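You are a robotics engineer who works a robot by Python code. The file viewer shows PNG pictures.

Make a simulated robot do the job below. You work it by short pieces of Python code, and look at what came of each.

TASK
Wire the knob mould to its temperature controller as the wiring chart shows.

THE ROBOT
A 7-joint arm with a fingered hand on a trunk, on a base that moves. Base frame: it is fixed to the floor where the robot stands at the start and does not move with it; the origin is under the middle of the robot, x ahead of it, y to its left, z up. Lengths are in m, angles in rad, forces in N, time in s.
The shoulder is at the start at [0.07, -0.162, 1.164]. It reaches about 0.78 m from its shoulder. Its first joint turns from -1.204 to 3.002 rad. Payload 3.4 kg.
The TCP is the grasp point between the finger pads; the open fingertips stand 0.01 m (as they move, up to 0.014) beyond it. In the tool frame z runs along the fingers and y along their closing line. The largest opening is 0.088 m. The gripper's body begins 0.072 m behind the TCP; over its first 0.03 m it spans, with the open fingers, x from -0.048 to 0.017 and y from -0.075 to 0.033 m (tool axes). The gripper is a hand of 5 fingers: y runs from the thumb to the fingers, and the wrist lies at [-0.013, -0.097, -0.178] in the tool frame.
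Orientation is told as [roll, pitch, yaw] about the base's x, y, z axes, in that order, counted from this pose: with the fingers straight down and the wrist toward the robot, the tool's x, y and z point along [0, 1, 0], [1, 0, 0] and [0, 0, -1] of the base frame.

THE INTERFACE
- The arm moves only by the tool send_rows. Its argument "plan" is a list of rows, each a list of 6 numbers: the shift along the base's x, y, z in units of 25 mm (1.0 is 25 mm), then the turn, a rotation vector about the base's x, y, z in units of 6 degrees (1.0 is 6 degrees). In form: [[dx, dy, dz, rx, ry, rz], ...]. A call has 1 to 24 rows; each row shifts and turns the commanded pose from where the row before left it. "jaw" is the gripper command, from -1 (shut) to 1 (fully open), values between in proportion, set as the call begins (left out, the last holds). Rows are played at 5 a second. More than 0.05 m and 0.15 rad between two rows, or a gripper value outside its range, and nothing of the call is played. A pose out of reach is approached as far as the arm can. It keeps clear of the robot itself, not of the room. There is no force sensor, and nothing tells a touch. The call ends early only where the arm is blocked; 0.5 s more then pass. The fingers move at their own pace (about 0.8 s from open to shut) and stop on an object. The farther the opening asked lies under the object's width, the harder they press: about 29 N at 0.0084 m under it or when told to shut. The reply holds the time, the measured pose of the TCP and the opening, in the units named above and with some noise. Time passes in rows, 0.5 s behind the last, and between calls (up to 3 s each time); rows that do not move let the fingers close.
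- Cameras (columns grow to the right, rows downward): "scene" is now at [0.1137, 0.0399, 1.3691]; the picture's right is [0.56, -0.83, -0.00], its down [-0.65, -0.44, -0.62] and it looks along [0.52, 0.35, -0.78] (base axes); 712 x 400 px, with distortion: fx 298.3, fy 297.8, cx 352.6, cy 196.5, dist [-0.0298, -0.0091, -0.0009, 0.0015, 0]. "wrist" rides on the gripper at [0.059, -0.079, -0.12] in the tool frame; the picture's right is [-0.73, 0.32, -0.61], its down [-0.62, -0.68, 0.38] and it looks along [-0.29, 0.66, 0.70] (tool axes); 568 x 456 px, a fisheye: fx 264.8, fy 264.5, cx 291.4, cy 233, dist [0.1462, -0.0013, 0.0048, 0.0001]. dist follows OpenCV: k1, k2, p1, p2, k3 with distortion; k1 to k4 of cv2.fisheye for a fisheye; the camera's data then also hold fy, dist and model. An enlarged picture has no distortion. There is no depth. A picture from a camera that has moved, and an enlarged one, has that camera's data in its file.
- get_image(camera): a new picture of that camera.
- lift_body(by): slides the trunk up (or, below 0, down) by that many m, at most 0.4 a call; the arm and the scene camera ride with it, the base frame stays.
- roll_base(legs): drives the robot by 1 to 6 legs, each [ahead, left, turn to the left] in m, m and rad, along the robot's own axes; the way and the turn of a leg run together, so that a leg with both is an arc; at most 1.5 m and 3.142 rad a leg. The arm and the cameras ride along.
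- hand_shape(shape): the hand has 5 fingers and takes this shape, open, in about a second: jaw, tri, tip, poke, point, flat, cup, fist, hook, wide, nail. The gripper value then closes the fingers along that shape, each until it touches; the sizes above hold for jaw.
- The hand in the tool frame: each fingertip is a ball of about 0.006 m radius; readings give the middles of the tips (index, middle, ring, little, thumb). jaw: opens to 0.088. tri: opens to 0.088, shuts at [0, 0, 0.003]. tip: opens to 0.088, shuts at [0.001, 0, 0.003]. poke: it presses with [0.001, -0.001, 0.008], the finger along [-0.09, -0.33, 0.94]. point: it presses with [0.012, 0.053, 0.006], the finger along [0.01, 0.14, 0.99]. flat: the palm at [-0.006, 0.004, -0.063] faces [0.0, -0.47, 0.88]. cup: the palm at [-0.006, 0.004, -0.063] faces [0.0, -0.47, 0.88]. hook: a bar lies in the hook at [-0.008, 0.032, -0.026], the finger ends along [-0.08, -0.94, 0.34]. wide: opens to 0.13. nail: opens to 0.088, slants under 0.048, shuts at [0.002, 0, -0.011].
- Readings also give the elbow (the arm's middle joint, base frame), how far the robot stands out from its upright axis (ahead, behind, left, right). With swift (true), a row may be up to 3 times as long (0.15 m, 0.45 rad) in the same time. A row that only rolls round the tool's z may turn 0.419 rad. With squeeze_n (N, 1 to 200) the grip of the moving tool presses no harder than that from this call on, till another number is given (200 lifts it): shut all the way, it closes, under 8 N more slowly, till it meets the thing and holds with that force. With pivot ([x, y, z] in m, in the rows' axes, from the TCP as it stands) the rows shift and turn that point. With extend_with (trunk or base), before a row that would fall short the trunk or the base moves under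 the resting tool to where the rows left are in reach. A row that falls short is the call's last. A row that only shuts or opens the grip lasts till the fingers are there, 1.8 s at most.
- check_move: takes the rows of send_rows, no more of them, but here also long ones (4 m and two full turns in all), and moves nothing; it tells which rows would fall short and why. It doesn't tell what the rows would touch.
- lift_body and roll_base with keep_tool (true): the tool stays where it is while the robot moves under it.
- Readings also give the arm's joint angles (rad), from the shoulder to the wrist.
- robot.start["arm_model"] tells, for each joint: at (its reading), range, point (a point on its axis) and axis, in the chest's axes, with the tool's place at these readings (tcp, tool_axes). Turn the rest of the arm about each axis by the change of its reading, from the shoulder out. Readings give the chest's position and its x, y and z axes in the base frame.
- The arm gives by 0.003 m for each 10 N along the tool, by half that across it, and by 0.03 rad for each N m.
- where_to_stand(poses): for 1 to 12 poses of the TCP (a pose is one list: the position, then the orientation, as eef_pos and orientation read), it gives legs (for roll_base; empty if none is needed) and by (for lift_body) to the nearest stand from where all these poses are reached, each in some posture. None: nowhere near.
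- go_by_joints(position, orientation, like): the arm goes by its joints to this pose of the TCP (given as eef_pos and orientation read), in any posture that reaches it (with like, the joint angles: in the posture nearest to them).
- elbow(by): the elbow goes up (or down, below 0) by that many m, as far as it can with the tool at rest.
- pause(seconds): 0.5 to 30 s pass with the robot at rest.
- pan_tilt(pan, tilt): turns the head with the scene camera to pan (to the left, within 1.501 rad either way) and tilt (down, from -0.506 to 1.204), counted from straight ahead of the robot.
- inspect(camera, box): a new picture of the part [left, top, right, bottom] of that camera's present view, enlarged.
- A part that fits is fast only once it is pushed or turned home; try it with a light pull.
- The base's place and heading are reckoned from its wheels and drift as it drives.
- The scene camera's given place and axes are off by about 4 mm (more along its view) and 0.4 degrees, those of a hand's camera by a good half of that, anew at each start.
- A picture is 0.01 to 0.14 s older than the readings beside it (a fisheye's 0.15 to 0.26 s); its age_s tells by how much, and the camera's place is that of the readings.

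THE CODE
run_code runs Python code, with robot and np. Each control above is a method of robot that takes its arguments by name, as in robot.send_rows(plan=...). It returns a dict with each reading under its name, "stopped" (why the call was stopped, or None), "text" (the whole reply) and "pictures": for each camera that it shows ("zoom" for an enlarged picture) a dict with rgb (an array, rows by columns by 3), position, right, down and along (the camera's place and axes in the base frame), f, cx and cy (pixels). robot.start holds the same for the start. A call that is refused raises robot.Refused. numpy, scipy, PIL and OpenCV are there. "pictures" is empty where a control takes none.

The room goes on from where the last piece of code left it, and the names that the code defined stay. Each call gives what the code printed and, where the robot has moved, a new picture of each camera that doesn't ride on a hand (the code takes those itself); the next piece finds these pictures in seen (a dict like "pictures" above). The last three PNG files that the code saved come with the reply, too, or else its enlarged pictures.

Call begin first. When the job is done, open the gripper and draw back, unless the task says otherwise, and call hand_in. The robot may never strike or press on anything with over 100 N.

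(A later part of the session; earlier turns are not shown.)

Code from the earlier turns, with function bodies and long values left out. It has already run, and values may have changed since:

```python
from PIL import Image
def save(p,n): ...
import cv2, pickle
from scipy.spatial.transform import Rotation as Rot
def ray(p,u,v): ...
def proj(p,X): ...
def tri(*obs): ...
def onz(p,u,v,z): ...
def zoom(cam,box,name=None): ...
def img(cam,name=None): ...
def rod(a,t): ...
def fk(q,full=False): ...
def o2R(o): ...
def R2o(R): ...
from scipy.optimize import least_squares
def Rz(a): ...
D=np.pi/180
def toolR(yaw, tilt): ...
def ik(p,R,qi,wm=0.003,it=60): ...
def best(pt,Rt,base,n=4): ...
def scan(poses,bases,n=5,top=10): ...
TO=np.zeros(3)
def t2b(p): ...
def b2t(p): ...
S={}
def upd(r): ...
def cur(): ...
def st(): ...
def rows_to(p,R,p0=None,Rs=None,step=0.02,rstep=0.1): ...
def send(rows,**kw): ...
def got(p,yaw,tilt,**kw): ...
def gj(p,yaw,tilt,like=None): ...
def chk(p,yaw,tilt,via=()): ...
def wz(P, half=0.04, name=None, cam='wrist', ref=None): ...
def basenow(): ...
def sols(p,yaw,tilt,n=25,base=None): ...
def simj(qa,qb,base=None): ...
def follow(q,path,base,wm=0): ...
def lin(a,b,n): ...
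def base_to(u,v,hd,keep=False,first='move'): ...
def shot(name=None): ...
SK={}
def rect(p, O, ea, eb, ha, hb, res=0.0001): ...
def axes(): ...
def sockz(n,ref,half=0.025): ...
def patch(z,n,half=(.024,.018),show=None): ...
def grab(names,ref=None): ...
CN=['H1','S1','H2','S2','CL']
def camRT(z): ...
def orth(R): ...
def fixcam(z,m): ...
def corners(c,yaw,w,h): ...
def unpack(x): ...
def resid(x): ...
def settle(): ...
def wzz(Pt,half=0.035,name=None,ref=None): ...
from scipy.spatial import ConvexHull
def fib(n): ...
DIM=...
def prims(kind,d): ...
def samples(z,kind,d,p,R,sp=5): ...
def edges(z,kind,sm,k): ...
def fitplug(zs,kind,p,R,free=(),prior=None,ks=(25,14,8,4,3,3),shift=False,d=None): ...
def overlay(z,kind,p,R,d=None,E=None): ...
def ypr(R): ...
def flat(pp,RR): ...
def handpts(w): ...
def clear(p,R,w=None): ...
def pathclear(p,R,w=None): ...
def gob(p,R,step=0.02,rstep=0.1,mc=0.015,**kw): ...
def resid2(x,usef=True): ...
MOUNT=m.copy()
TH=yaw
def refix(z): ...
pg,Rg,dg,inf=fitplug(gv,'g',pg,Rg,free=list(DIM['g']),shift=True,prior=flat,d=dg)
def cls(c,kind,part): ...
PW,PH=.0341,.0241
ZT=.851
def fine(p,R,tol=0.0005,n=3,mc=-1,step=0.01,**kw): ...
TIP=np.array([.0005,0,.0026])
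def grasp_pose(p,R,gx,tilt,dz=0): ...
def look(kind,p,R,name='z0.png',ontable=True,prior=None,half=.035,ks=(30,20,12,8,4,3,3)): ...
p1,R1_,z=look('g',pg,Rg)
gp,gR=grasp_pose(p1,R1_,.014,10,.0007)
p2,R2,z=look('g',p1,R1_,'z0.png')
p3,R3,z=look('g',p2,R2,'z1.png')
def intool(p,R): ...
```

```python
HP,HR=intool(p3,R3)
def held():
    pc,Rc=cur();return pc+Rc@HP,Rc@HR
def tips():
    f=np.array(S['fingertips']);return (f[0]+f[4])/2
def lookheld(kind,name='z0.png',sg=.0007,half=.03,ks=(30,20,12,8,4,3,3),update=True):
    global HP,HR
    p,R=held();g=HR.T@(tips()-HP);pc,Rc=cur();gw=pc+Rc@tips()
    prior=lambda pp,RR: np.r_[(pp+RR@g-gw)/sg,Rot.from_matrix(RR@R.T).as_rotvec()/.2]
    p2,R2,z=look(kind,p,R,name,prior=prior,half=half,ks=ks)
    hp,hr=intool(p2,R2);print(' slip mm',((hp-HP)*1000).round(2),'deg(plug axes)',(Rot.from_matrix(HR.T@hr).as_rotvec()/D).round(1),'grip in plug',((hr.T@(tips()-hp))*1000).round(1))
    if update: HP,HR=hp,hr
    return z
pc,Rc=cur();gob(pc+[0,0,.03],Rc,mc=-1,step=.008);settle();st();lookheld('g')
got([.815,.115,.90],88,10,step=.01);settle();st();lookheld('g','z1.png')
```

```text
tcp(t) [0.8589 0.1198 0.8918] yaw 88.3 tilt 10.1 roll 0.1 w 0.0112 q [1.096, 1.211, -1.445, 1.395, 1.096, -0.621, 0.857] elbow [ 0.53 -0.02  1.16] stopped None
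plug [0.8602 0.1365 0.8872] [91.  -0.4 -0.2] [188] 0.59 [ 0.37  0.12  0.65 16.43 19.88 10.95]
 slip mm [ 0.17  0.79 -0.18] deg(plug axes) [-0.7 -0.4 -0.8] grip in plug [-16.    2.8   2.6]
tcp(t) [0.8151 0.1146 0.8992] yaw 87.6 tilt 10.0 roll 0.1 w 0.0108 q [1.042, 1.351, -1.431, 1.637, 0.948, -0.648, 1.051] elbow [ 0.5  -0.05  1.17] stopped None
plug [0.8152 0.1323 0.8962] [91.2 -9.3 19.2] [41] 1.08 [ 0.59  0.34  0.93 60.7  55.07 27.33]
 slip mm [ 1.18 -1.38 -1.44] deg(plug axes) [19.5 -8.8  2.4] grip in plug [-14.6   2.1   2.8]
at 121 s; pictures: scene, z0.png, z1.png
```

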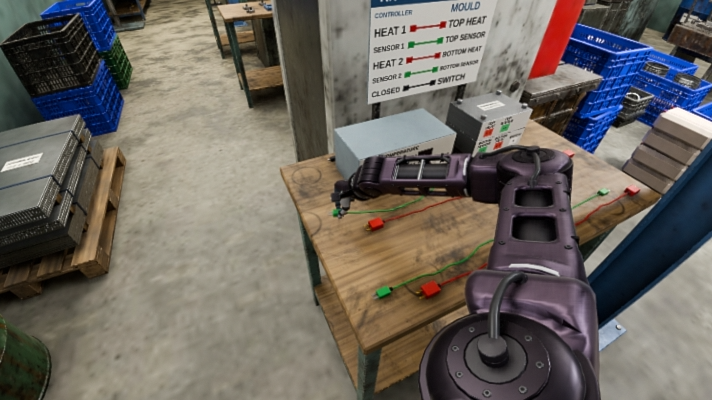

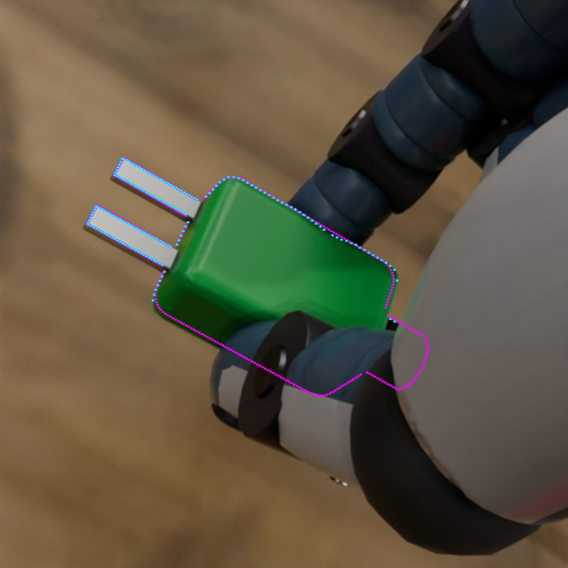

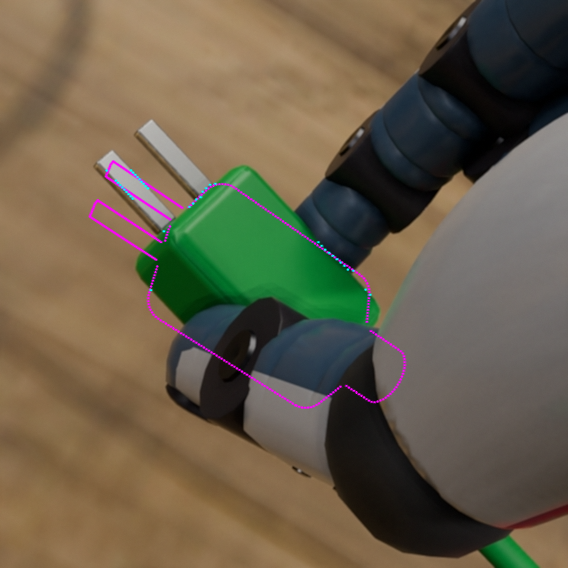

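```python
got([.815,.115,.8635],88,10,step=.006,mc=-1);settle();st()
send([[0]*6]*2,jaw=-0.25);settle()
got([.815,.115,.90],88,10,step=.01,mc=-1)
upd(robot.hand_shape(shape='tri'));send([[0]*6]*2,jaw=-0.25);settle();st();print(S['fingertips'])
p1,R1_,z=look('g',t2b([.815,.131,.8585]),Rz(TH+90*D),ks=(45,30,20,12,8,4,3,3));shot('w.png')
```

```text
tcp(t) [0.8153 0.1151 0.8629] yaw 88.3 tilt 9.9 roll 0.0 w 0.0 q [0.972, 1.299, -1.445, 1.56, 0.89, -0.562, 1.087] elbow [ 0.51 -0.04  1.16] stopped None
tcp(t) [0.8146 0.1141 0.9006] yaw 87.8 tilt 10.0 roll -0.1 w 0.0317 q [1.03, 1.351, -1.408, 1.639, 0.953, -0.658, 1.044] elbow [ 0.5  -0.05  1.17] stopped None
[[0.0066, 0.0217, 0.0039], [-0.0068, 0.0218, 0.0041], [-0.021, -0.0058, -0.0459], [-0.0307, -0.0069, -0.0507], [-0.0002, -0.0236, 0.0023]]
plug [0.8186 0.1371 0.8576] [82.9 -0.   0. ] [12] 0.58 [  4.92   1.21   1.08  29.74  29.88 145.1 ]
at 131 s; pictures: scene, z0.png, w.png
```

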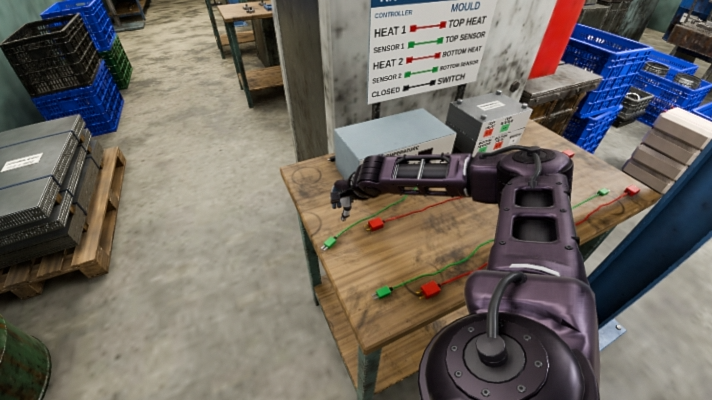

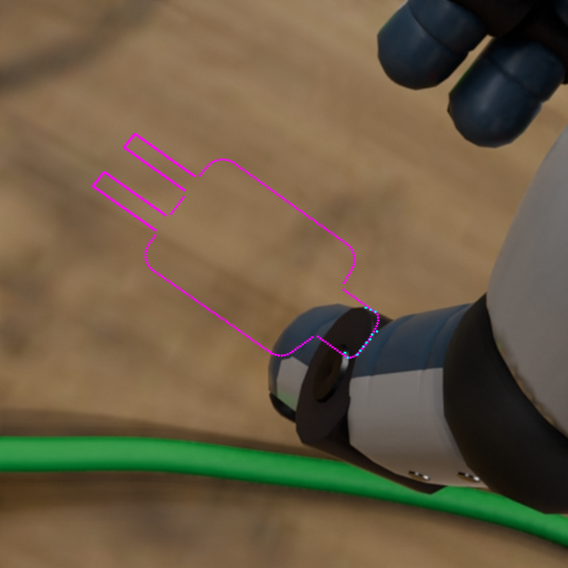

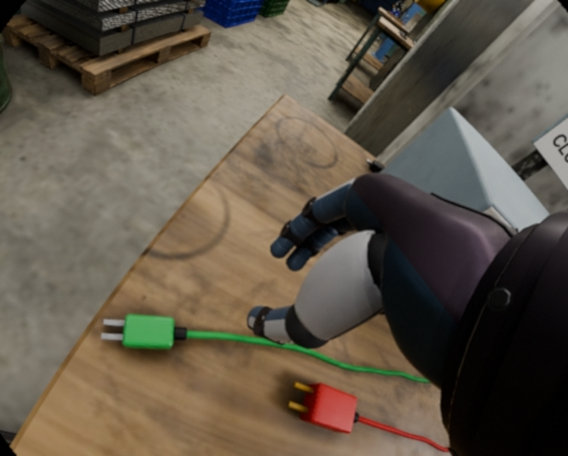

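```python
ref=fixcam(shot(),MOUNT)
def init2(ref,tip,boot,kind):
    zc=ZT+DIM[kind]['H']/2+.0005;a=onz(ref,*tip,zc);b=onz(ref,*boot,zc);R=Rz(np.arctan2(*(a-b)[[1,0]]))
    print('len',np.linalg.norm(a-b),b2t(a),ypr(R));return a-R[:,0]*DIM[kind]['Lp'],R
p1,R1_=init2(ref,(102,329),(186,333),'g')
p1,R1_,z=look('g',p1,R1_)
gp,gR=grasp_pose(p1,R1_,.016,15,0)
print(b2t(gp),ypr(R1_))
print(robot.check_move(plan=[[float(x) for x in w] for w in rows_to(gp,gR,step=.05,rstep=.25)])['text'])
```

```text
len 0.04826112194545024 [0.754  0.1884 0.8581] [116.6   0.    0. ]
plug [0.7594 0.1773 0.859 ] [115.8  -0.4   1.1] [256] 0.71 [ 0.05  0.07  0.37 14.05 17.58  3.61]
[0.7669 0.1618 0.8613] [115.8  -0.4   1.1]
every row is in reach
fingertips at the last pose, as now bent (base frame): [[0.642, 0.483, 0.86], [0.652, 0.475, 0.856], [0.654, 0.436, 0.901], [0.662, 0.428, 0.903], [0.618, 0.444, 0.86]]
at 131 s; pictures: scene, z0.png
```

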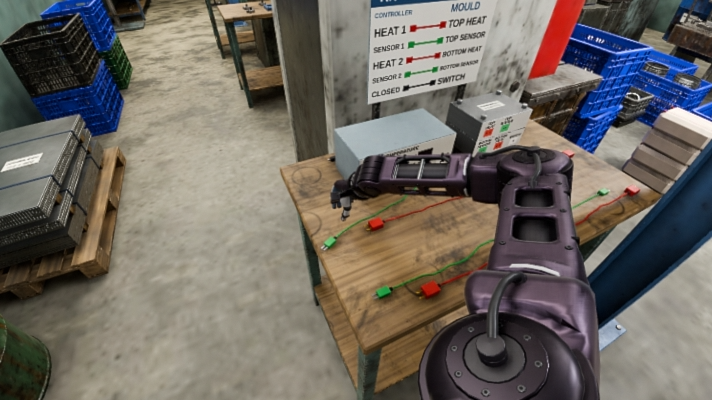

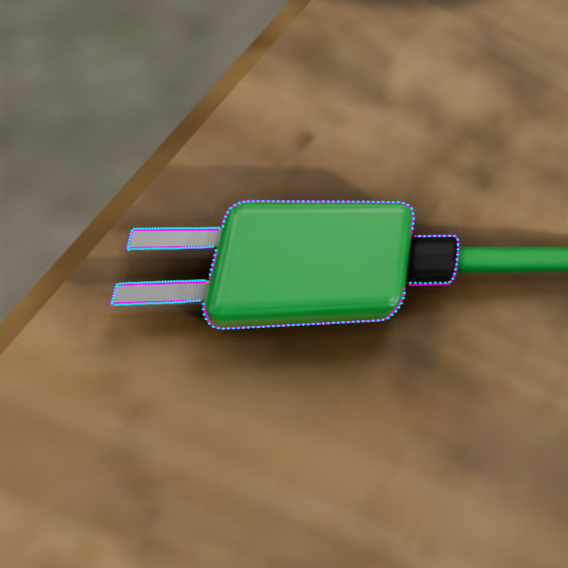

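```python
TRI=np.array([[.0068,.013,.0037],[-.0069,.013,.0036],[-.0002,-.013,.0023]])
def grasp_pose(p,R,gx,tilt,roll=0,low=.006,zt=None):
    yaw=np.arctan2(R[1,0],R[0,0]);a=np.array([np.cos(yaw),np.sin(yaw),0])
    Rt=rod(a,-roll*D)@toolR(yaw,tilt*D);T=TRI@Rt.T;c=(T[0]+T[1])/4+T[2]/2
    g=p-gx*a-c;g[2]=(ZT if zt is None else zt)+low-T[:,2].min()
    print('tip heights',((g[2]+T[:,2]-ZT)*1000).round(1))
    return g,Rt
def tips():
    f=np.array(S['fingertips']);return (f[0]+f[1])/4+f[4]/2
gp,gR=grasp_pose(p1,R1_,.016,10,3,.0062)
gob(gp+[0,0,.035],gR,mc=.01);settle();st()
p1,R1_,z=look('g',p1,R1_)
gp,gR=grasp_pose(p1,R1_,.016,10,3,.0062)
fine(gp+[0,0,.004],gR);fine(gp,gR);st();print(S['fingertips'])
p2,R2,z=look('g',p1,R1_,'z0.png')
hz=wz(cur()[0],.035,'z2.png',cam='scene')
```

```text
tip heights [8.5 6.2 7.3]
tcp(t) [0.7654 0.1632 0.8963] yaw 115.9 tilt 9.9 roll 2.9 w 0.0317 q [1.011, 1.4, -1.459, 1.747, 1.293, -0.445, 0.4] elbow [ 0.49 -0.06  1.18] stopped None
plug [0.7602 0.1771 0.8584] [115.6  -0.7  -0.1] [188] 0.6 [ 0.28  0.25  0.69 15.19 20.66 10.1 ]
tip heights [8.5 6.2 7.3]
tcp(t) [0.7671 0.1624 0.8616] yaw 115.8 tilt 10.1 roll 3.0 w 0.0319 q [0.946, 1.342, -1.48, 1.665, 1.272, -0.358, 0.396] elbow [ 0.5  -0.05  1.16] stopped None
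[[0.0066, 0.0217, 0.0039], [-0.0068, 0.0218, 0.0041], [-0.021, -0.0058, -0.0459], [-0.0307, -0.0069, -0.0507], [-0.0002, -0.0236, 0.0023]]
plug [0.7611 0.1774 0.8592] [115.3  -0.5   0.2] [199] 0.67 [ 0.28  0.26  0.56 14.95 19.93 12.84]
at 142 s; pictures: scene, z0.png, z2.png
```

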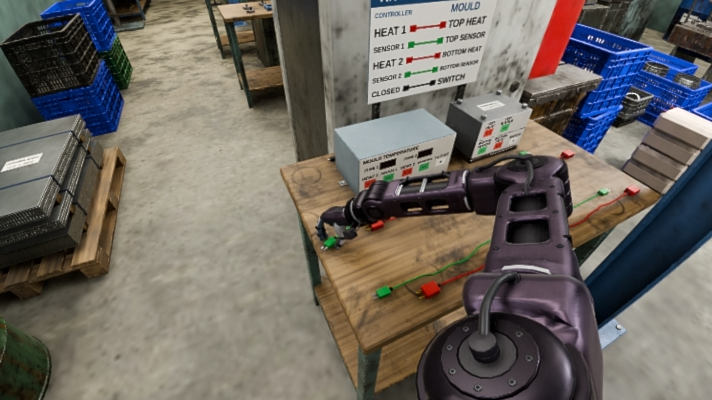

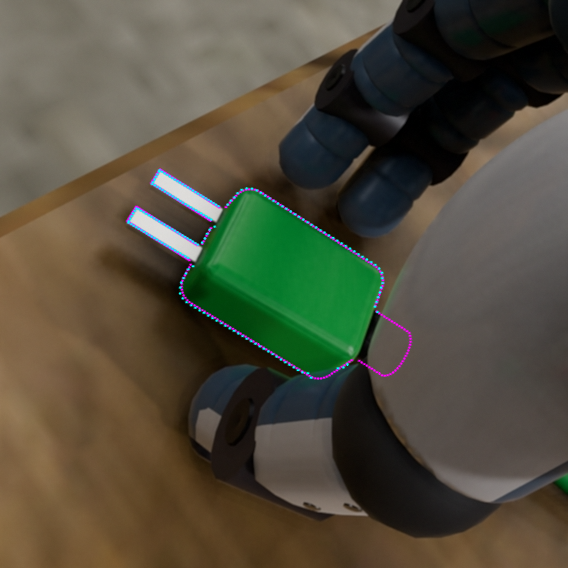

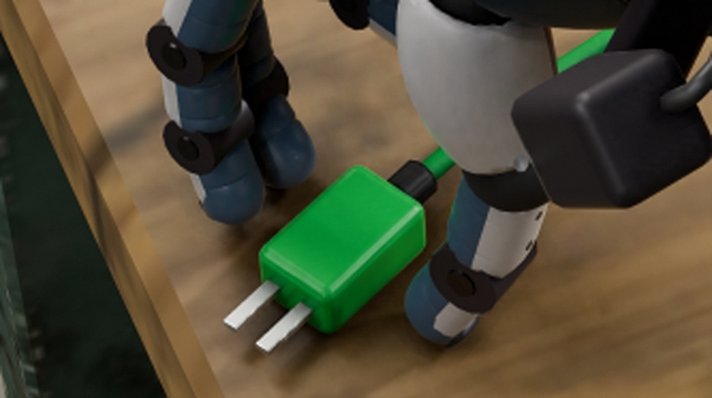

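```python
def drawtips(im,z):
    pc,Rc=cur()
    for i in(0,1,4):
        c=pc+Rc@np.array(S['fingertips'][i]);uv=proj(z,c+fib(300)*.006);h=ConvexHull(uv)
        cv2.polylines(im,[(uv[h.vertices]*16).astype(np.int32)],True,(255,255,0),1,cv2.LINE_AA,4)
    return im
Image.fromarray(drawtips(overlay(z,'g',p2,R2),z)).save('z0.png')
Image.fromarray(drawtips(overlay(hz,'g',p2,R2),hz)).save('z1.png')
```

```text
at 142 s; pictures: z0.png, z1.png
```

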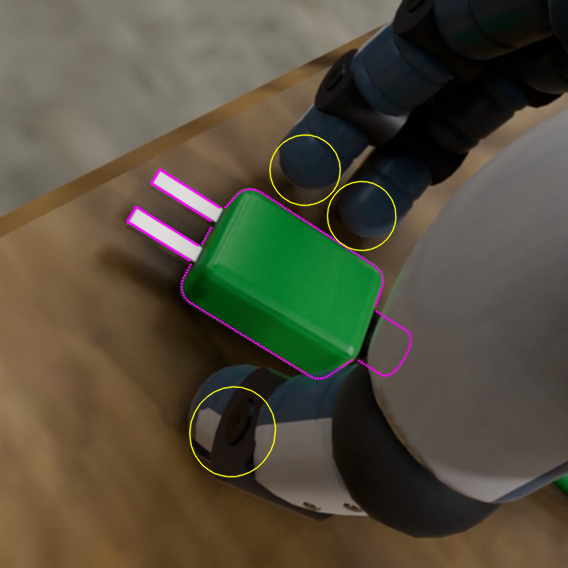

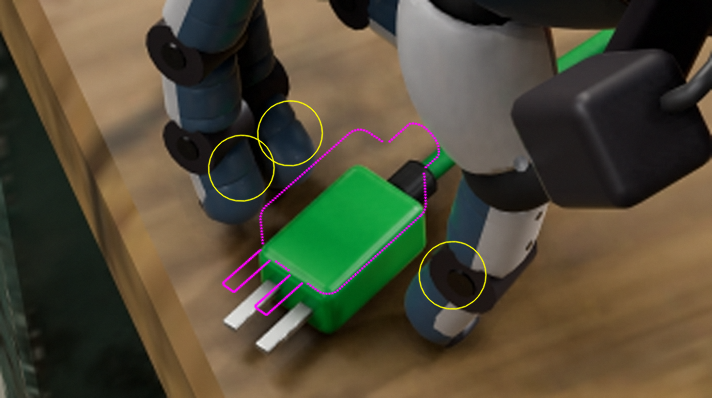

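```python
gp=gp-gR[:,1]*.002
fine(gp,gR)
for i in range(4):
    send([[0,0,-.001/.025,0,0,0]]);settle();print(b2t(cur()[0]),np.array(S['fingertips'])[[0,1,4]].ravel(),S['orientation'])
hz=wz(cur()[0],.035,'z2.png',cam='scene')
```

```text
[0.7652 0.1626 0.8616] [ 0.0066  0.0217  0.0039 -0.0068  0.0218  0.0041 -0.0006 -0.0245  0.0023] [0.179, -0.047, 0.868]
[0.7653 0.1624 0.862 ] [ 0.0066  0.0217  0.0039 -0.007   0.0228  0.0034 -0.0001 -0.0226  0.0028] [0.177, -0.045, 0.868]
[0.766  0.1618 0.8616] [ 0.0066  0.0217  0.0039 -0.007   0.0228  0.0034 -0.0008 -0.0231  0.0014] [0.177, -0.045, 0.87]
[0.7666 0.1604 0.86  ] [ 0.0066  0.0217  0.0039 -0.007   0.0228  0.0034 -0.0002 -0.0228  0.0016] [0.177, -0.045, 0.87]
at 152 s; pictures: scene, z2.png
```

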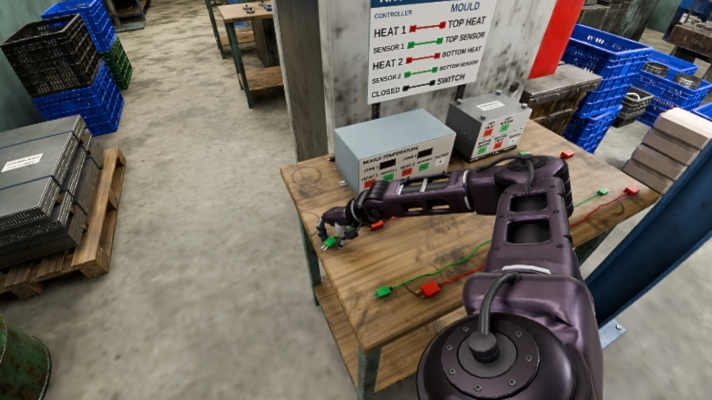

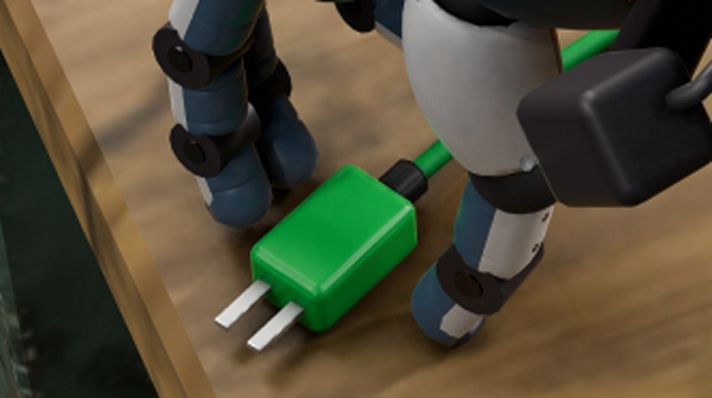

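```python
send([[0,0,.0045/.025,0,0,0]]);settle();st()
send([[0]*6]*2,jaw=-1,squeeze_n=15);settle();st();print(S['fingertips'])
p3,R3,z=look('g',p2,R2,'z0.png');HP,HR=intool(p3,R3);print(HR.T@(tips()-HP))
pc,Rc=cur();gob(pc+[0,0,.03],Rc,mc=-1,step=.008);settle();st();lookheld('g','z1.png');print(S['fingertips'])
hz=wz(cur()[0],.035,'z2.png',cam='scene')
```

```text
tcp(t) [0.7652 0.1607 0.8623] yaw 115.8 tilt 10.3 roll 2.6 w 0.0318 q [0.944, 1.347, -1.478, 1.667, 1.283, -0.361, 0.387] elbow [ 0.5  -0.05  1.16] stopped None
tcp(t) [0.7651 0.1609 0.862 ] yaw 115.7 tilt 10.3 roll 2.8 w 0.0098 q [0.942, 1.347, -1.478, 1.667, 1.281, -0.36, 0.389] elbow [ 0.5  -0.05  1.16] stopped None
[[0.0066, 0.0114, 0.0036], [-0.0082, 0.0119, 0.0035], [-0.0209, -0.0051, -0.0549], [-0.0312, -0.005, -0.0594], [-0.001, -0.0142, 0.0028]]
plug [0.7628 0.1772 0.857 ] [102.7   0.5   0.2] [41] 1.03 [ 0.51  0.36  0.86 28.36 28.41 20.77]
[-0.017   0.0023  0.0015]
tcp(t) [0.7659 0.162  0.8904] yaw 115.7 tilt 10.3 roll 2.8 w 0.0098 q [0.984, 1.391, -1.443, 1.731, 1.302, -0.435, 0.391] elbow [ 0.49 -0.05  1.17] stopped None
plug [0.7654 0.178  0.884 ] [97.9  5.2  0.8] [43] 0.93 [ 0.51  0.29  0.86 63.43 73.09 30.82]
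 slip mm [-1.31  1.41  1.19] deg(plug axes) [ 0.8  4.6 -4.8] grip in plug [-16.7   2.6   1.5]
[[0.0066, 0.0114, 0.0036], [-0.0082, 0.0119, 0.0035], [-0.0209, -0.0051, -0.0549], [-0.0312, -0.005, -0.0594], [-0.001, -0.0142, 0.0028]]
at 158 s; pictures: scene, z0.png, z1.png, z2.png
```

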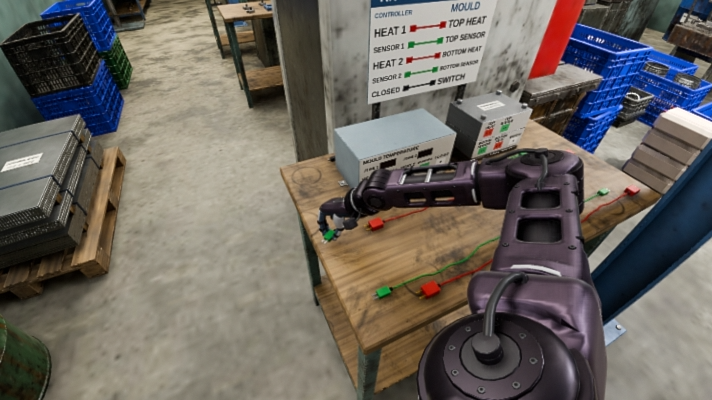

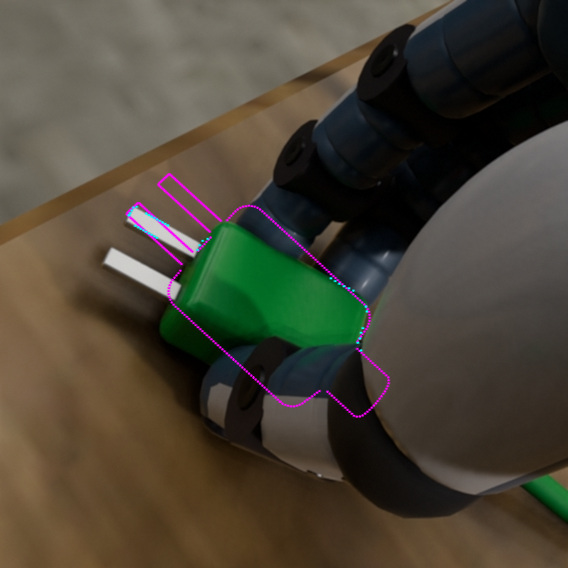

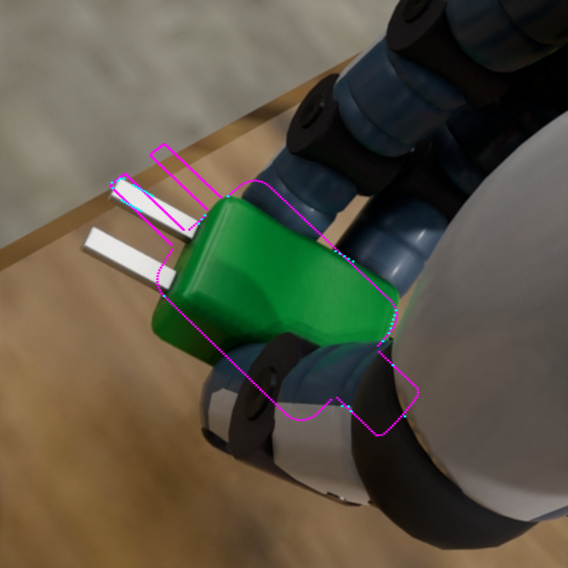

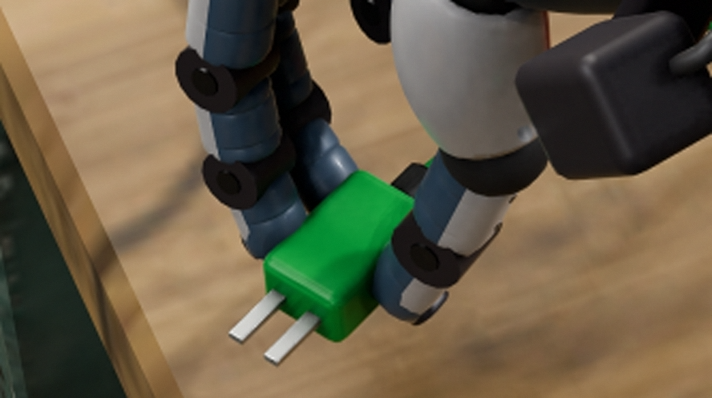

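```python
def score(z,kind,p,R,k=2):
    return len(edges(z,kind,samples(z,kind,DIM[kind],p,R),k))
def mask_init(z,kind,p,R,wide=1.):
    # coarse search: overlap of projected model with colour masks
    if 'fl' not in z: z['fl']=cv2.GaussianBlur(z['rgb'].astype(np.float32),(0,0),0.8)
    im=z['fl'];mb=cls(im,kind,'body').astype(np.float32);mp=cls(im,kind,'pin').astype(np.float32);Hh,Ww=mb.shape;out=[]
    c=p-R[:,0]*DIM[kind]['L']/2;pr=prims(kind,DIM[kind]);m=int(60*wide)
    for dy in np.array([0,-6,6,-12,12])*wide:
      for dp in (0,-10,10):
        R2=R@Rot.from_euler('ZY',[dy*D,dp*D]).as_matrix();p2=c+R2[:,0]*DIM[kind]['L']/2
        tb=np.zeros((Hh,Ww),np.uint8);tp=tb.copy()
        for part,Q in pr:
            uv=proj(z,Q@R2.T+p2);hv=uv[ConvexHull(uv).vertices].astype(np.int32)
            if part=='body': cv2.fillConvexPoly(tb,hv,1)
            if part=='pin': cv2.fillConvexPoly(tp,hv,1)
        tp=tp*(1-tb);ker=np.ones((15,15),np.uint8)
        Tb=tb*1.-(cv2.dilate(tb,ker)-tb)*2.;Tp=(tp*1.-(cv2.dilate(tp,ker)-tp)*.4)*3
        pad=lambda a: cv2.copyMakeBorder(a,m,m,m,m,cv2.BORDER_CONSTANT,value=0)
        sc=cv2.matchTemplate(pad(mb),Tb.astype(np.float32),cv2.TM_CCORR)+cv2.matchTemplate(pad(mp),Tp.astype(np.float32),cv2.TM_CCORR)
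        iy,ix=np.unravel_index(sc.argmax(),sc.shape);dep=(c-z['position'])@z['along']
        out.append((sc.max(),p2+((ix-m)*z['right']+(iy-m)*z['down'])*dep/z['f'],R2))
    out.sort(key=lambda o:-o[0]);return out
def look(kind,p,R,name='z0.png',ontable=True,prior=None,half=.035,ks=(12,8,4,3,3),wide=1.,z=None,multi=True):
    z=z or wzz(b2t(p-.011*R[:,0]),half)
    if ontable and prior is None:
        prior=lambda pp,RR: np.r_[RR[2,0]/.03,RR[2,1]/.03,((pp-RR[:,0]*DIM[kind]['L']/2)[2]-ZT-DIM[kind]['H']/2-.0005)/.001]
    starts=[(p,R)]+([o[1:] for o in mask_init(z,kind,p,R,wide)[:2]] if multi else []);res=[]
    for a,b in starts:
        try: p2,R2,_,inf=fitplug([z],kind,a,b,prior=prior,ks=ks);res.append((score(z,kind,p2,R2),p2,R2,inf))
        except Exception as e: print('fit',e)
    _,p2,R2,inf=max(res,key=lambda r:r[0])
    print('plug',b2t(p2),ypr(R2),inf['n'],inf['rms'],inf['sd'])
    if name: Image.fromarray(overlay(z,kind,p2,R2,None,inf['E'][0])).save(name)
    return p2,R2,z
GP=None
def lookheld(kind,name='z0.png',sg=.001,half=.03,update=True,**kw):
    global HP,HR
    p,R=held();g=HR.T@(tips()-HP);pc,Rc=cur();gw=pc+Rc@tips()
    prior=lambda pp,RR: np.r_[(pp+RR@g-gw)/sg,Rot.from_matrix(RR@R.T).as_rotvec()/.15]
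    p2,R2,z=look(kind,p,R,name,prior=prior,half=half,**kw)
    hp,hr=intool(p2,R2);print(' slip mm',((hp-HP)*1000).round(2),'deg(plug axes)',(Rot.from_matrix(HR.T@hr).as_rotvec()/D).round(1),'grip in plug',((hr.T@(tips()-hp))*1000).round(1))
    if update: HP,HR=hp,hr
    return z
HR=toolR(0,10*D).T;HP=tips()+HR@np.array([.016,-.002,-.001])
z=lookheld('g',sg=.003);z=lookheld('g',sg=.003)
p,R=held()
ph,Rh,_,inf=fitplug([hz],'g',*mask_init(hz,'g',p,R)[0][1:],ks=(12,8,4,3,3));print(b2t(ph),ypr(Rh),inf['n'],inf['sd'])
Image.fromarray(overlay(hz,'g',ph,Rh,None,inf['E'][0])).save('z1.png')
```

```text
plug [0.7589 0.1753 0.8866] [117.8   0.9  -1.7] [196] 0.62 [ 0.41  0.39  0.88 14.28 28.57 14.86]
 slip mm [-0.6  -1.51 -0.51] deg(plug axes) [1.1 1.1 2.1] grip in plug [-15.3   1.1   0.3]
plug [0.7585 0.1751 0.8873] [118.2   0.1  -1. ] [197] 0.65 [ 0.41  0.37  0.86 13.59 27.16 14.01]
 slip mm [ 0.2  -0.43 -0.71] deg(plug axes) [ 0.6 -0.8  0.4] grip in plug [-15.4   0.7  -0.2]
[0.7493 0.1798 0.8891] [119.1  -2.3   0.4] [139] [ 2.67  0.36  3.34 17.86 16.87  7.1 ]
at 158 s; pictures: z0.png, z1.png
```

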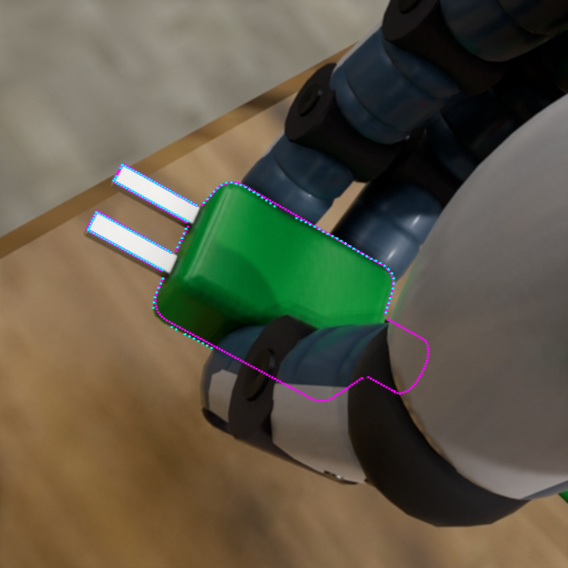

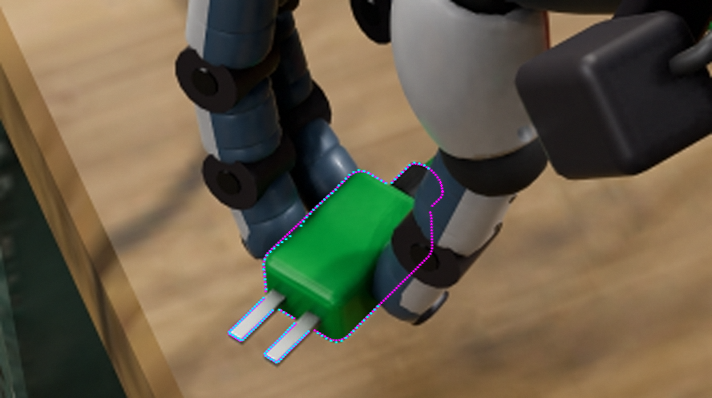

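```python
def tcp_for(pt,yaw,pitch=0,roll=0):
    Rp=Rz(TH)@Rot.from_euler('ZYX',[yaw*D,pitch*D,roll*D]).as_matrix();Rt=Rp@HR.T
    return t2b(pt)-Rt@HP,Rt
def chkpath(ps):
    rows=[];p0,Rs=cur()
    for pb,Rb in ps: rows+=rows_to(pb,Rb,p0,Rs,step=0.05,rstep=0.25);p0,Rs=pb,Rb
    t_=robot.check_move(plan=[[float(x) for x in w] for w in rows])['text'].split('fingertips')[0];print(t_);return t_.startswith('every')
path=[tcp_for([.74,.12,.94],85),tcp_for([.73,-.03,.95],35),tcp_for([.78,-.18,.93],0)]
if chkpath(path+[tcp_for(SK['S2'],0)]):
    for pp,RR in path: gob(pp,RR,step=.015,rstep=.08);st()
    settle();z=lookheld('g');shot('w.png')
```

```text
would fall short: row 14 (row 14: the arm is stretched; short by 0.015 m and 0.0 rad; the last pose is in reach with the trunk moved by -0.1 m; with extend_with the robot looks for a place from which the rows are in reach)
at 158 s; pictures: scene
```

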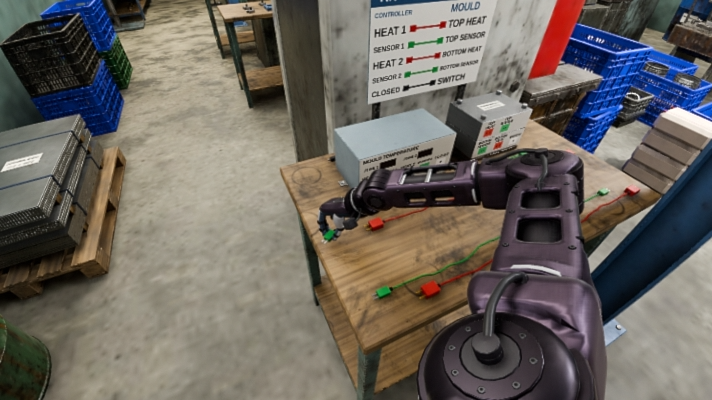

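```python
print(basenow())
def natural(pt,Rt,base,qs=([1.2,1.4,-1.6,1.1,.9,-.9,2.2],[.8,1.3,-1.3,1.,.8,-.9,2.2])):
    u,v,h,zc=base;o=[]
    for qi in qs:
        q,e,m=ik(Rz(-h)@(np.array(pt)-[u,v,zc]),Rz(-h)@Rt,np.array(qi),it=40)
        if e<2e-3: o.append((min(m,q[3]-.45),q))
    return max(o,key=lambda a:a[0]) if o else (-1,None)
res=[]
for vb in(.15,.2,.25,.33):
  for hd in(10,20,30,40):
    for zc in(1.1,1.2,1.3):
        b=(.208,vb,hd*D,zc);a=natural([.863,-.18,.904],toolR(0,10*D),b);c=natural([.77,-.18,.93],toolR(0,10*D),b)
        res.append((round(min(a[0],c[0]),2),vb,hd,zc,a[1],c[1]))
res.sort(key=lambda r:-r[0])
for r in res[:12]: print(r[:4],r[4].round(2),r[5].round(2))
```

```text
(np.float64(0.2061126650218922), np.float64(0.32739537155795784), np.float64(0.3465373651407947), np.float64(1.2148))
(np.float64(0.36), 0.25, 40, 1.2) [ 0.81  1.56 -1.4   0.91  1.2  -1.05  1.95] [ 0.53  1.93 -1.4   1.51  1.2  -0.93  2.32]
(np.float64(0.34), 0.2, 40, 1.3) [ 0.64  1.33 -1.37  0.79  1.14 -0.96  2.14] [ 0.6   1.68 -1.55  1.47  1.   -0.96  2.59]
(np.float64(0.3), 0.15, 40, 1.3) [ 0.72  1.33 -1.4   0.97  1.04 -1.09  2.3 ] [ 0.45  1.64 -1.32  1.59  0.96 -1.11  2.69]
(np.float64(0.23), 0.2, 30, 1.3) [ 0.88  1.12 -1.4   0.74  0.97 -1.08  2.09] [ 0.73  1.5  -1.41  1.46  0.89 -1.18  2.47]
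(np.float64(0.23), 0.2, 40, 1.2) [ 0.86  1.57 -1.38  1.11  1.09 -1.18  2.12] [ 0.47  1.92 -1.27  1.66  1.14 -1.06  2.46]
(np.float64(0.22), 0.25, 30, 1.2) [ 1.11  1.35 -1.48  0.89  1.01 -1.19  1.93] [ 0.48  1.74 -1.05  1.52  1.06 -1.18  2.26]
(np.float64(0.2), 0.25, 40, 1.1) [ 0.36  1.75 -0.81  1.04  1.26 -1.21  1.87] [ 0.39  2.15 -1.2   1.57  1.43 -0.98  2.14]
(np.float64(0.16), 0.2, 40, 1.1) [ 0.13  1.81 -0.64  1.22  1.29 -1.25  2.05] [ 0.27  2.18 -1.07  1.72  1.42 -1.02  2.3 ]
(np.float64(0.11), 0.2, 20, 1.3) [ 0.98  0.85 -1.29  0.58  0.78 -1.13  1.98] [ 0.99  1.29 -1.53  1.41  0.82 -1.3   2.39]
(np.float64(0.1), 0.15, 30, 1.3) [ 0.94  1.12 -1.48  0.91  0.93 -1.18  2.24] [ 0.83  1.45 -1.46  1.56  0.86 -1.32  2.57]
(np.float64(0.1), 0.15, 40, 1.2) [ 0.95  1.54 -1.41  1.24  1.03 -1.31  2.24] [ 0.31  1.9  -1.07  1.77  1.13 -1.17  2.59]
(np.float64(0.08), 0.2, 30, 1.2) [ 1.2   1.34 -1.57  1.07  0.98 -1.3   2.09] [ 0.44  1.7  -0.93  1.65  1.01 -1.34  2.36]
at 158 s; pictures: none, as the robot has not moved
```

```python
gob(*path[0],step=.015,rstep=.08);st()
base_to(.205,.25,40,keep=True);st()
if chkpath(path[1:]+[tcp_for(SK['S2'],0)]):
    for pp,RR in path[1:]: gob(pp,RR,step=.015,rstep=.08);st()
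    settle();z=lookheld('g');shot('w.png')
robot.pan_tilt(pan=-65*D,tilt=0.7)
```

```text
tcp(t) [0.7384 0.1051 0.943 ] yaw 82.2 tilt 10.4 roll 2.1 w 0.0093 q [0.949, 1.607, -1.349, 2.059, 0.721, -0.777, 1.414] elbow [ 0.45 -0.08  1.21] stopped None
base [0.2028 0.2543] 40.4 None
tcp(t) [0.7406 0.1079 0.9434] yaw 82.6 tilt 10.5 roll 1.8 w 0.0092 q [0.962, 1.93, -1.557, 2.238, 0.506, -0.773, 1.827] elbow [ 0.5  -0.1   1.26] stopped None
every row is in reach

tcp(t) [ 0.7201 -0.039   0.955 ] yaw 32.3 tilt 10.2 roll 2.1 w 0.0088 q [1.014, 2.075, -1.634, 2.19, 0.677, -1.157, 2.306] elbow [ 0.46 -0.11  1.28] stopped None
tcp(t) [ 0.7643 -0.1796  0.9325] yaw -2.4 tilt 10.4 roll 1.3 w 0.0088 q [1.021, 1.911, -1.681, 1.534, 1.035, -1.141, 2.318] elbow [ 0.51 -0.1   1.25] stopped None
plug [ 0.7802 -0.1782  0.9303] [ 2.7 -2.8 -0.5] [203] 0.68 [ 0.12  0.4   0.68 19.31 13.97  9.91]
 slip mm [ 1.08 -0.58 -0.42] deg(plug axes) [-0.8 -2.8  2.6] grip in plug [-15.3   1.1  -0.1]
at 173 s; pictures: scene, z0.png, w.png
```

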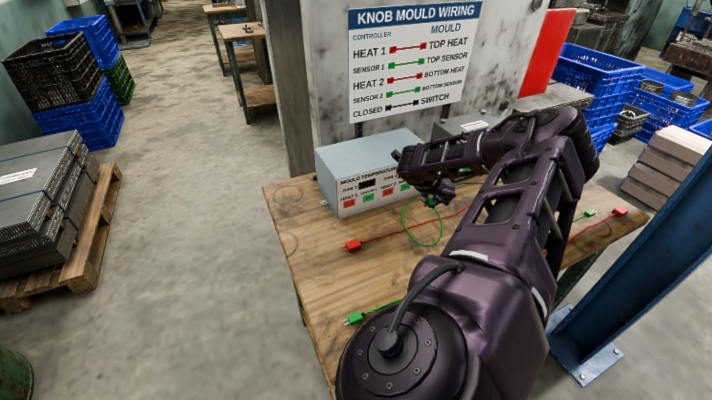

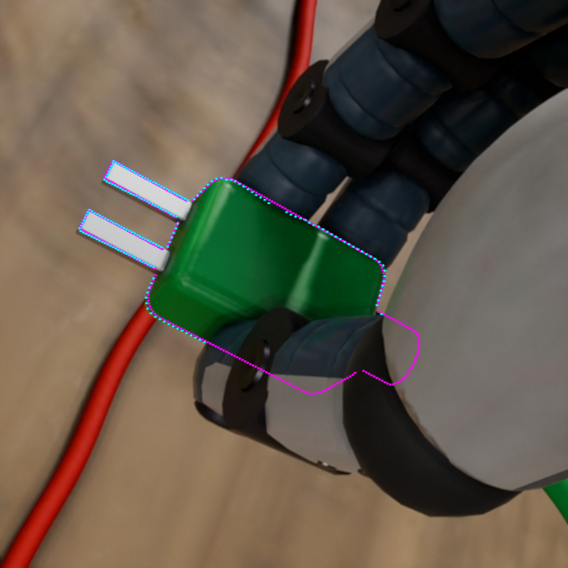

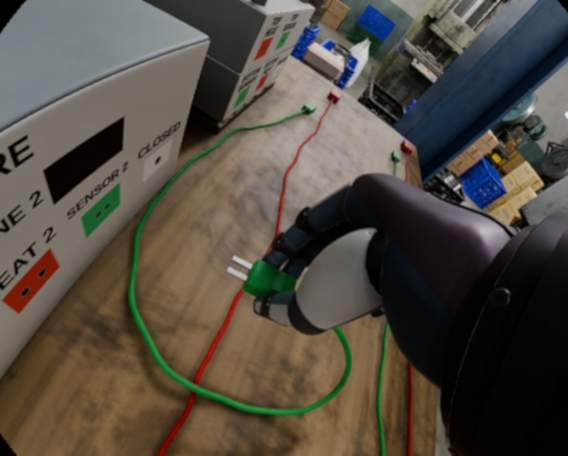

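```python
def patch(z,n,half=(.032,.026),dbg=None):
    U,V,Z=axes();res=1e-4
    im,X=rect(z,t2b(SK[n]),-V,-Z,*half,res);f=cv2.GaussianBlur(im.astype(np.float32),(0,0),1.0)
    if dbg: Image.fromarray(im).save(dbg)
    valid=im.max(2)>0;H,W=valid.shape
    if n in('CL','SW'):
        s=f.mean(2);g=cv2.GaussianBlur(s,(0,0),3)
        cen=g[H//2-70:H//2+70,W//2-110:W//2+110];ins=np.percentile(cen,60)
        outs=np.percentile(np.r_[g[H//2+170:H//2+215,W//2-150:W//2+150].ravel(),g[H//2-60:H//2+100,W//2-260:W//2-230].ravel(),g[H//2-60:H//2+100,W//2+230:W//2+260].ravel()],60)
    else:
        s=f[...,0]-f[...,1] if (n[0]=='H' or n[1]=='H') else f[...,1]-f[...,0]
        ins=np.percentile(s[H//2-100:H//2+100,W//2-150:W//2+150],70);outs=np.percentile(s[valid],30)
    m=(s>(ins+outs)/2).astype(np.uint8);m=cv2.morphologyEx(m,cv2.MORPH_OPEN,np.ones((5,5),np.uint8))
    cs,_=cv2.findContours(m,cv2.RETR_EXTERNAL,cv2.CHAIN_APPROX_NONE)
    if not cs: return None
    c=max(cs,key=cv2.contourArea);ar=cv2.contourArea(c);x,y,w,h=cv2.boundingRect(c)
    if not(.6*82000<ar<1.5*82000) or x<2 or y<2 or x+w>W-2 or y+h>H-2: return None
    c=c[:,0,:].astype(float);cx,cy=x+w/2,y+h/2
    if (cv2.erode(valid.astype(np.uint8),np.ones((7,7),np.uint8))[c[:,1].astype(int),c[:,0].astype(int)]==0).mean()>.05: return None
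    def side(sel,ax,sg):
        q=c[sel];o=1-ax
        pp=np.polyfit(q[:,o],q[:,ax]+.5*sg,1);rs=np.abs(np.polyval(pp,q[:,o])-q[:,ax]-.5*sg)
        return pp,np.percentile(rs,95)
    mx=np.abs(c[:,0]-cx)<.38*w;my=np.abs(c[:,1]-cy)<.33*h
    (Tt,e1),(Bt,e2),(L,e3),(Rr,e4)=side(mx&(c[:,1]<cy),1,-1),side(mx&(c[:,1]>cy),1,1),side(my&(c[:,0]<cx),0,-1),side(my&(c[:,0]>cx),0,1)
    if max(e1,e2,e3,e4)>3.5: return None
    out=[]
    for hh,vv in((Tt,L),(Tt,Rr),(Bt,Rr),(Bt,L)):
        xx=(vv[0]*hh[1]+vv[1])/(1-vv[0]*hh[0]);yy=hh[0]*xx+hh[1]
        out.append(X[0,0]+xx*res*(-V)+yy*res*(-Z))
    return proj(z,np.array(out))
def grab(names,half=.03):
    ref=shot();vw=[]
    for n in names:
        u,v=proj(ref,t2b(SK[n]))[0]
        if not(15<u<553 and 15<v<441): continue
        z=fixcam(wz(t2b(SK[n]),half,ref=ref),MOUNT);c=patch(z,n)
        if c is not None: vw.append((n,z,c))
    return vw
PYAW={}
def locate(names,vw=None,sy=.01,quiet=False):
    global TH,TO
    vw=vw or grab(names)
    if not vw: print('no patches');return vw
    c0=np.mean([SK[n] for n,_,_ in vw],0);cb=t2b(c0)
    def f(x):
        r=[]
        for n,z,c in vw:
            X=(corners(SK[n],PYAW.get(n,0),PW,PH)-c0)@Rz(TH+x[3]).T+cb+x[:3]
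            r+=list(((proj(z,X)-c)/z['f']/.0005).ravel())
        return np.r_[r,x[3]/sy,x[:3]/.02]
    s=least_squares(f,np.zeros(4),x_scale=1e-3);x=s.x
    sd=np.sqrt(np.diag(np.linalg.inv(s.jac.T@s.jac)))
    print('located',[w[0] for w in vw],'shift mm',(Rz(-TH)@x[:3]*1000).round(2),'yaw',round(x[3]/D,2),'rms',np.sqrt((s.fun**2).mean()).round(2),'sd',(sd*1000).round(2))
    TH=TH+x[3];TO=cb+x[:3]-Rz(TH)@c0
    return vw
vw=locate(CN,sy=.03);vw=locate(CN,sy=.03)
```

```text
located ['H2', 'S2', 'CL'] shift mm [1.56 0.51 0.4 ] yaw -0.03 rms 1.35 sd [0.04 0.02 0.07 0.4 ]
located ['H2', 'S2', 'CL'] shift mm [ 0.04 -0.02 -0.07] yaw 0.01 rms 0.97 sd [0.04 0.02 0.07 0.4 ]
at 173 s; pictures: 367_zoom.png, 368_zoom.png, 369_zoom.png
```

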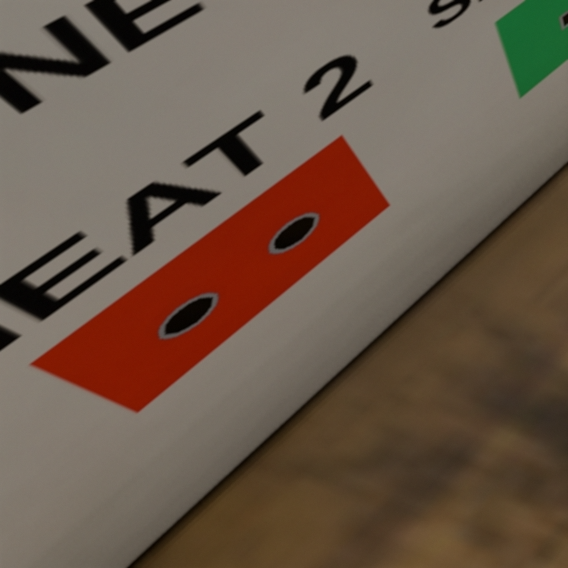

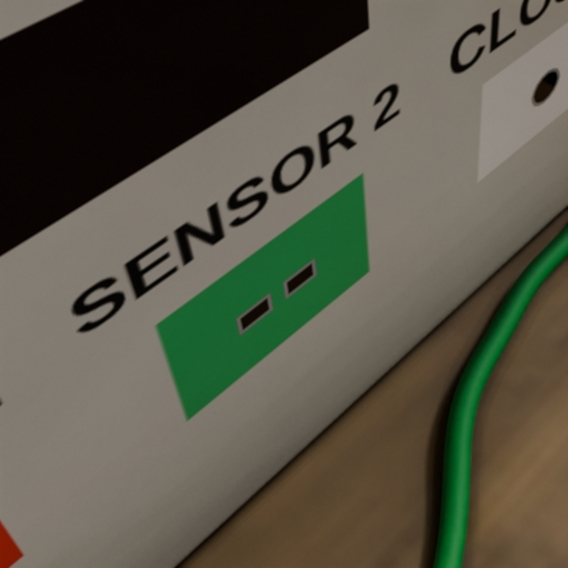

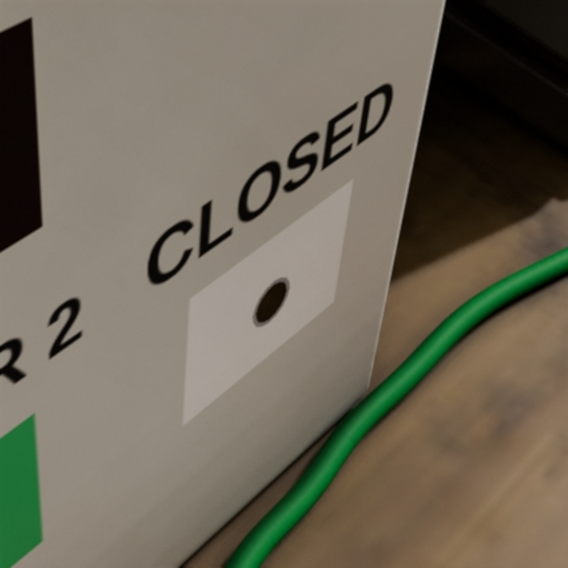

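```python
DIM['g'].update(L=.02825,W=.01825,H=.0133);DIM['r'].update(L=.03425,W=.0262,H=.0183)
lookheld('g',None,sg=.002,multi=False)
def standoff(n,d,dv=0,dz=0,**kw):
    return tcp_for(SK[n]+Rz(PYAW.get(n,0))@np.array([-d,dv,dz]),PYAW.get(n,0)/D,**kw)
fine(*standoff('S2',.05),mc=.01,tol=.001);st()
z=lookheld('g',sg=.002);vw=locate(CN)
ref=img('scene');hz=wz(t2b(SK['S2']-[.03,0,0]),.05,'z1.png',cam='scene',ref=ref);shot('w.png')
```

```text
plug [ 0.7794 -0.1809  0.9285] [-3.2 -1.8 -1.1] [204] 0.64 [ 0.14  0.42  0.71 20.79 17.08 12.25]
 slip mm [0.64 2.19 1.69] deg(plug axes) [-0.8  1.1 -5.9] grip in plug [-16.3   1.7   1.2]
tcp(t) [ 0.8108 -0.1802  0.9067] yaw 0.9 tilt 8.8 roll 0.2 w 0.008 q [1.021, 1.724, -1.696, 1.234, 1.126, -1.052, 2.142] elbow [ 0.54 -0.08  1.22] stopped None
plug [ 0.8279 -0.1767  0.9017] [ 4.3 -1.   0. ] [206] 0.65 [ 0.13  0.43  0.76 21.33 14.36 10.13]
 slip mm [ 0.25 -3.63  0.56] deg(plug axes) [ 0.  -1.   4.4] grip in plug [-17.1  -1.    2.1]
located ['H2', 'S2', 'CL'] shift mm [-0.07  1.37 -0.01] yaw -0.12 rms 1.31 sd [0.03 0.02 0.06 0.38]
at 176 s; pictures: scene, z0.png, z1.png, w.png
```

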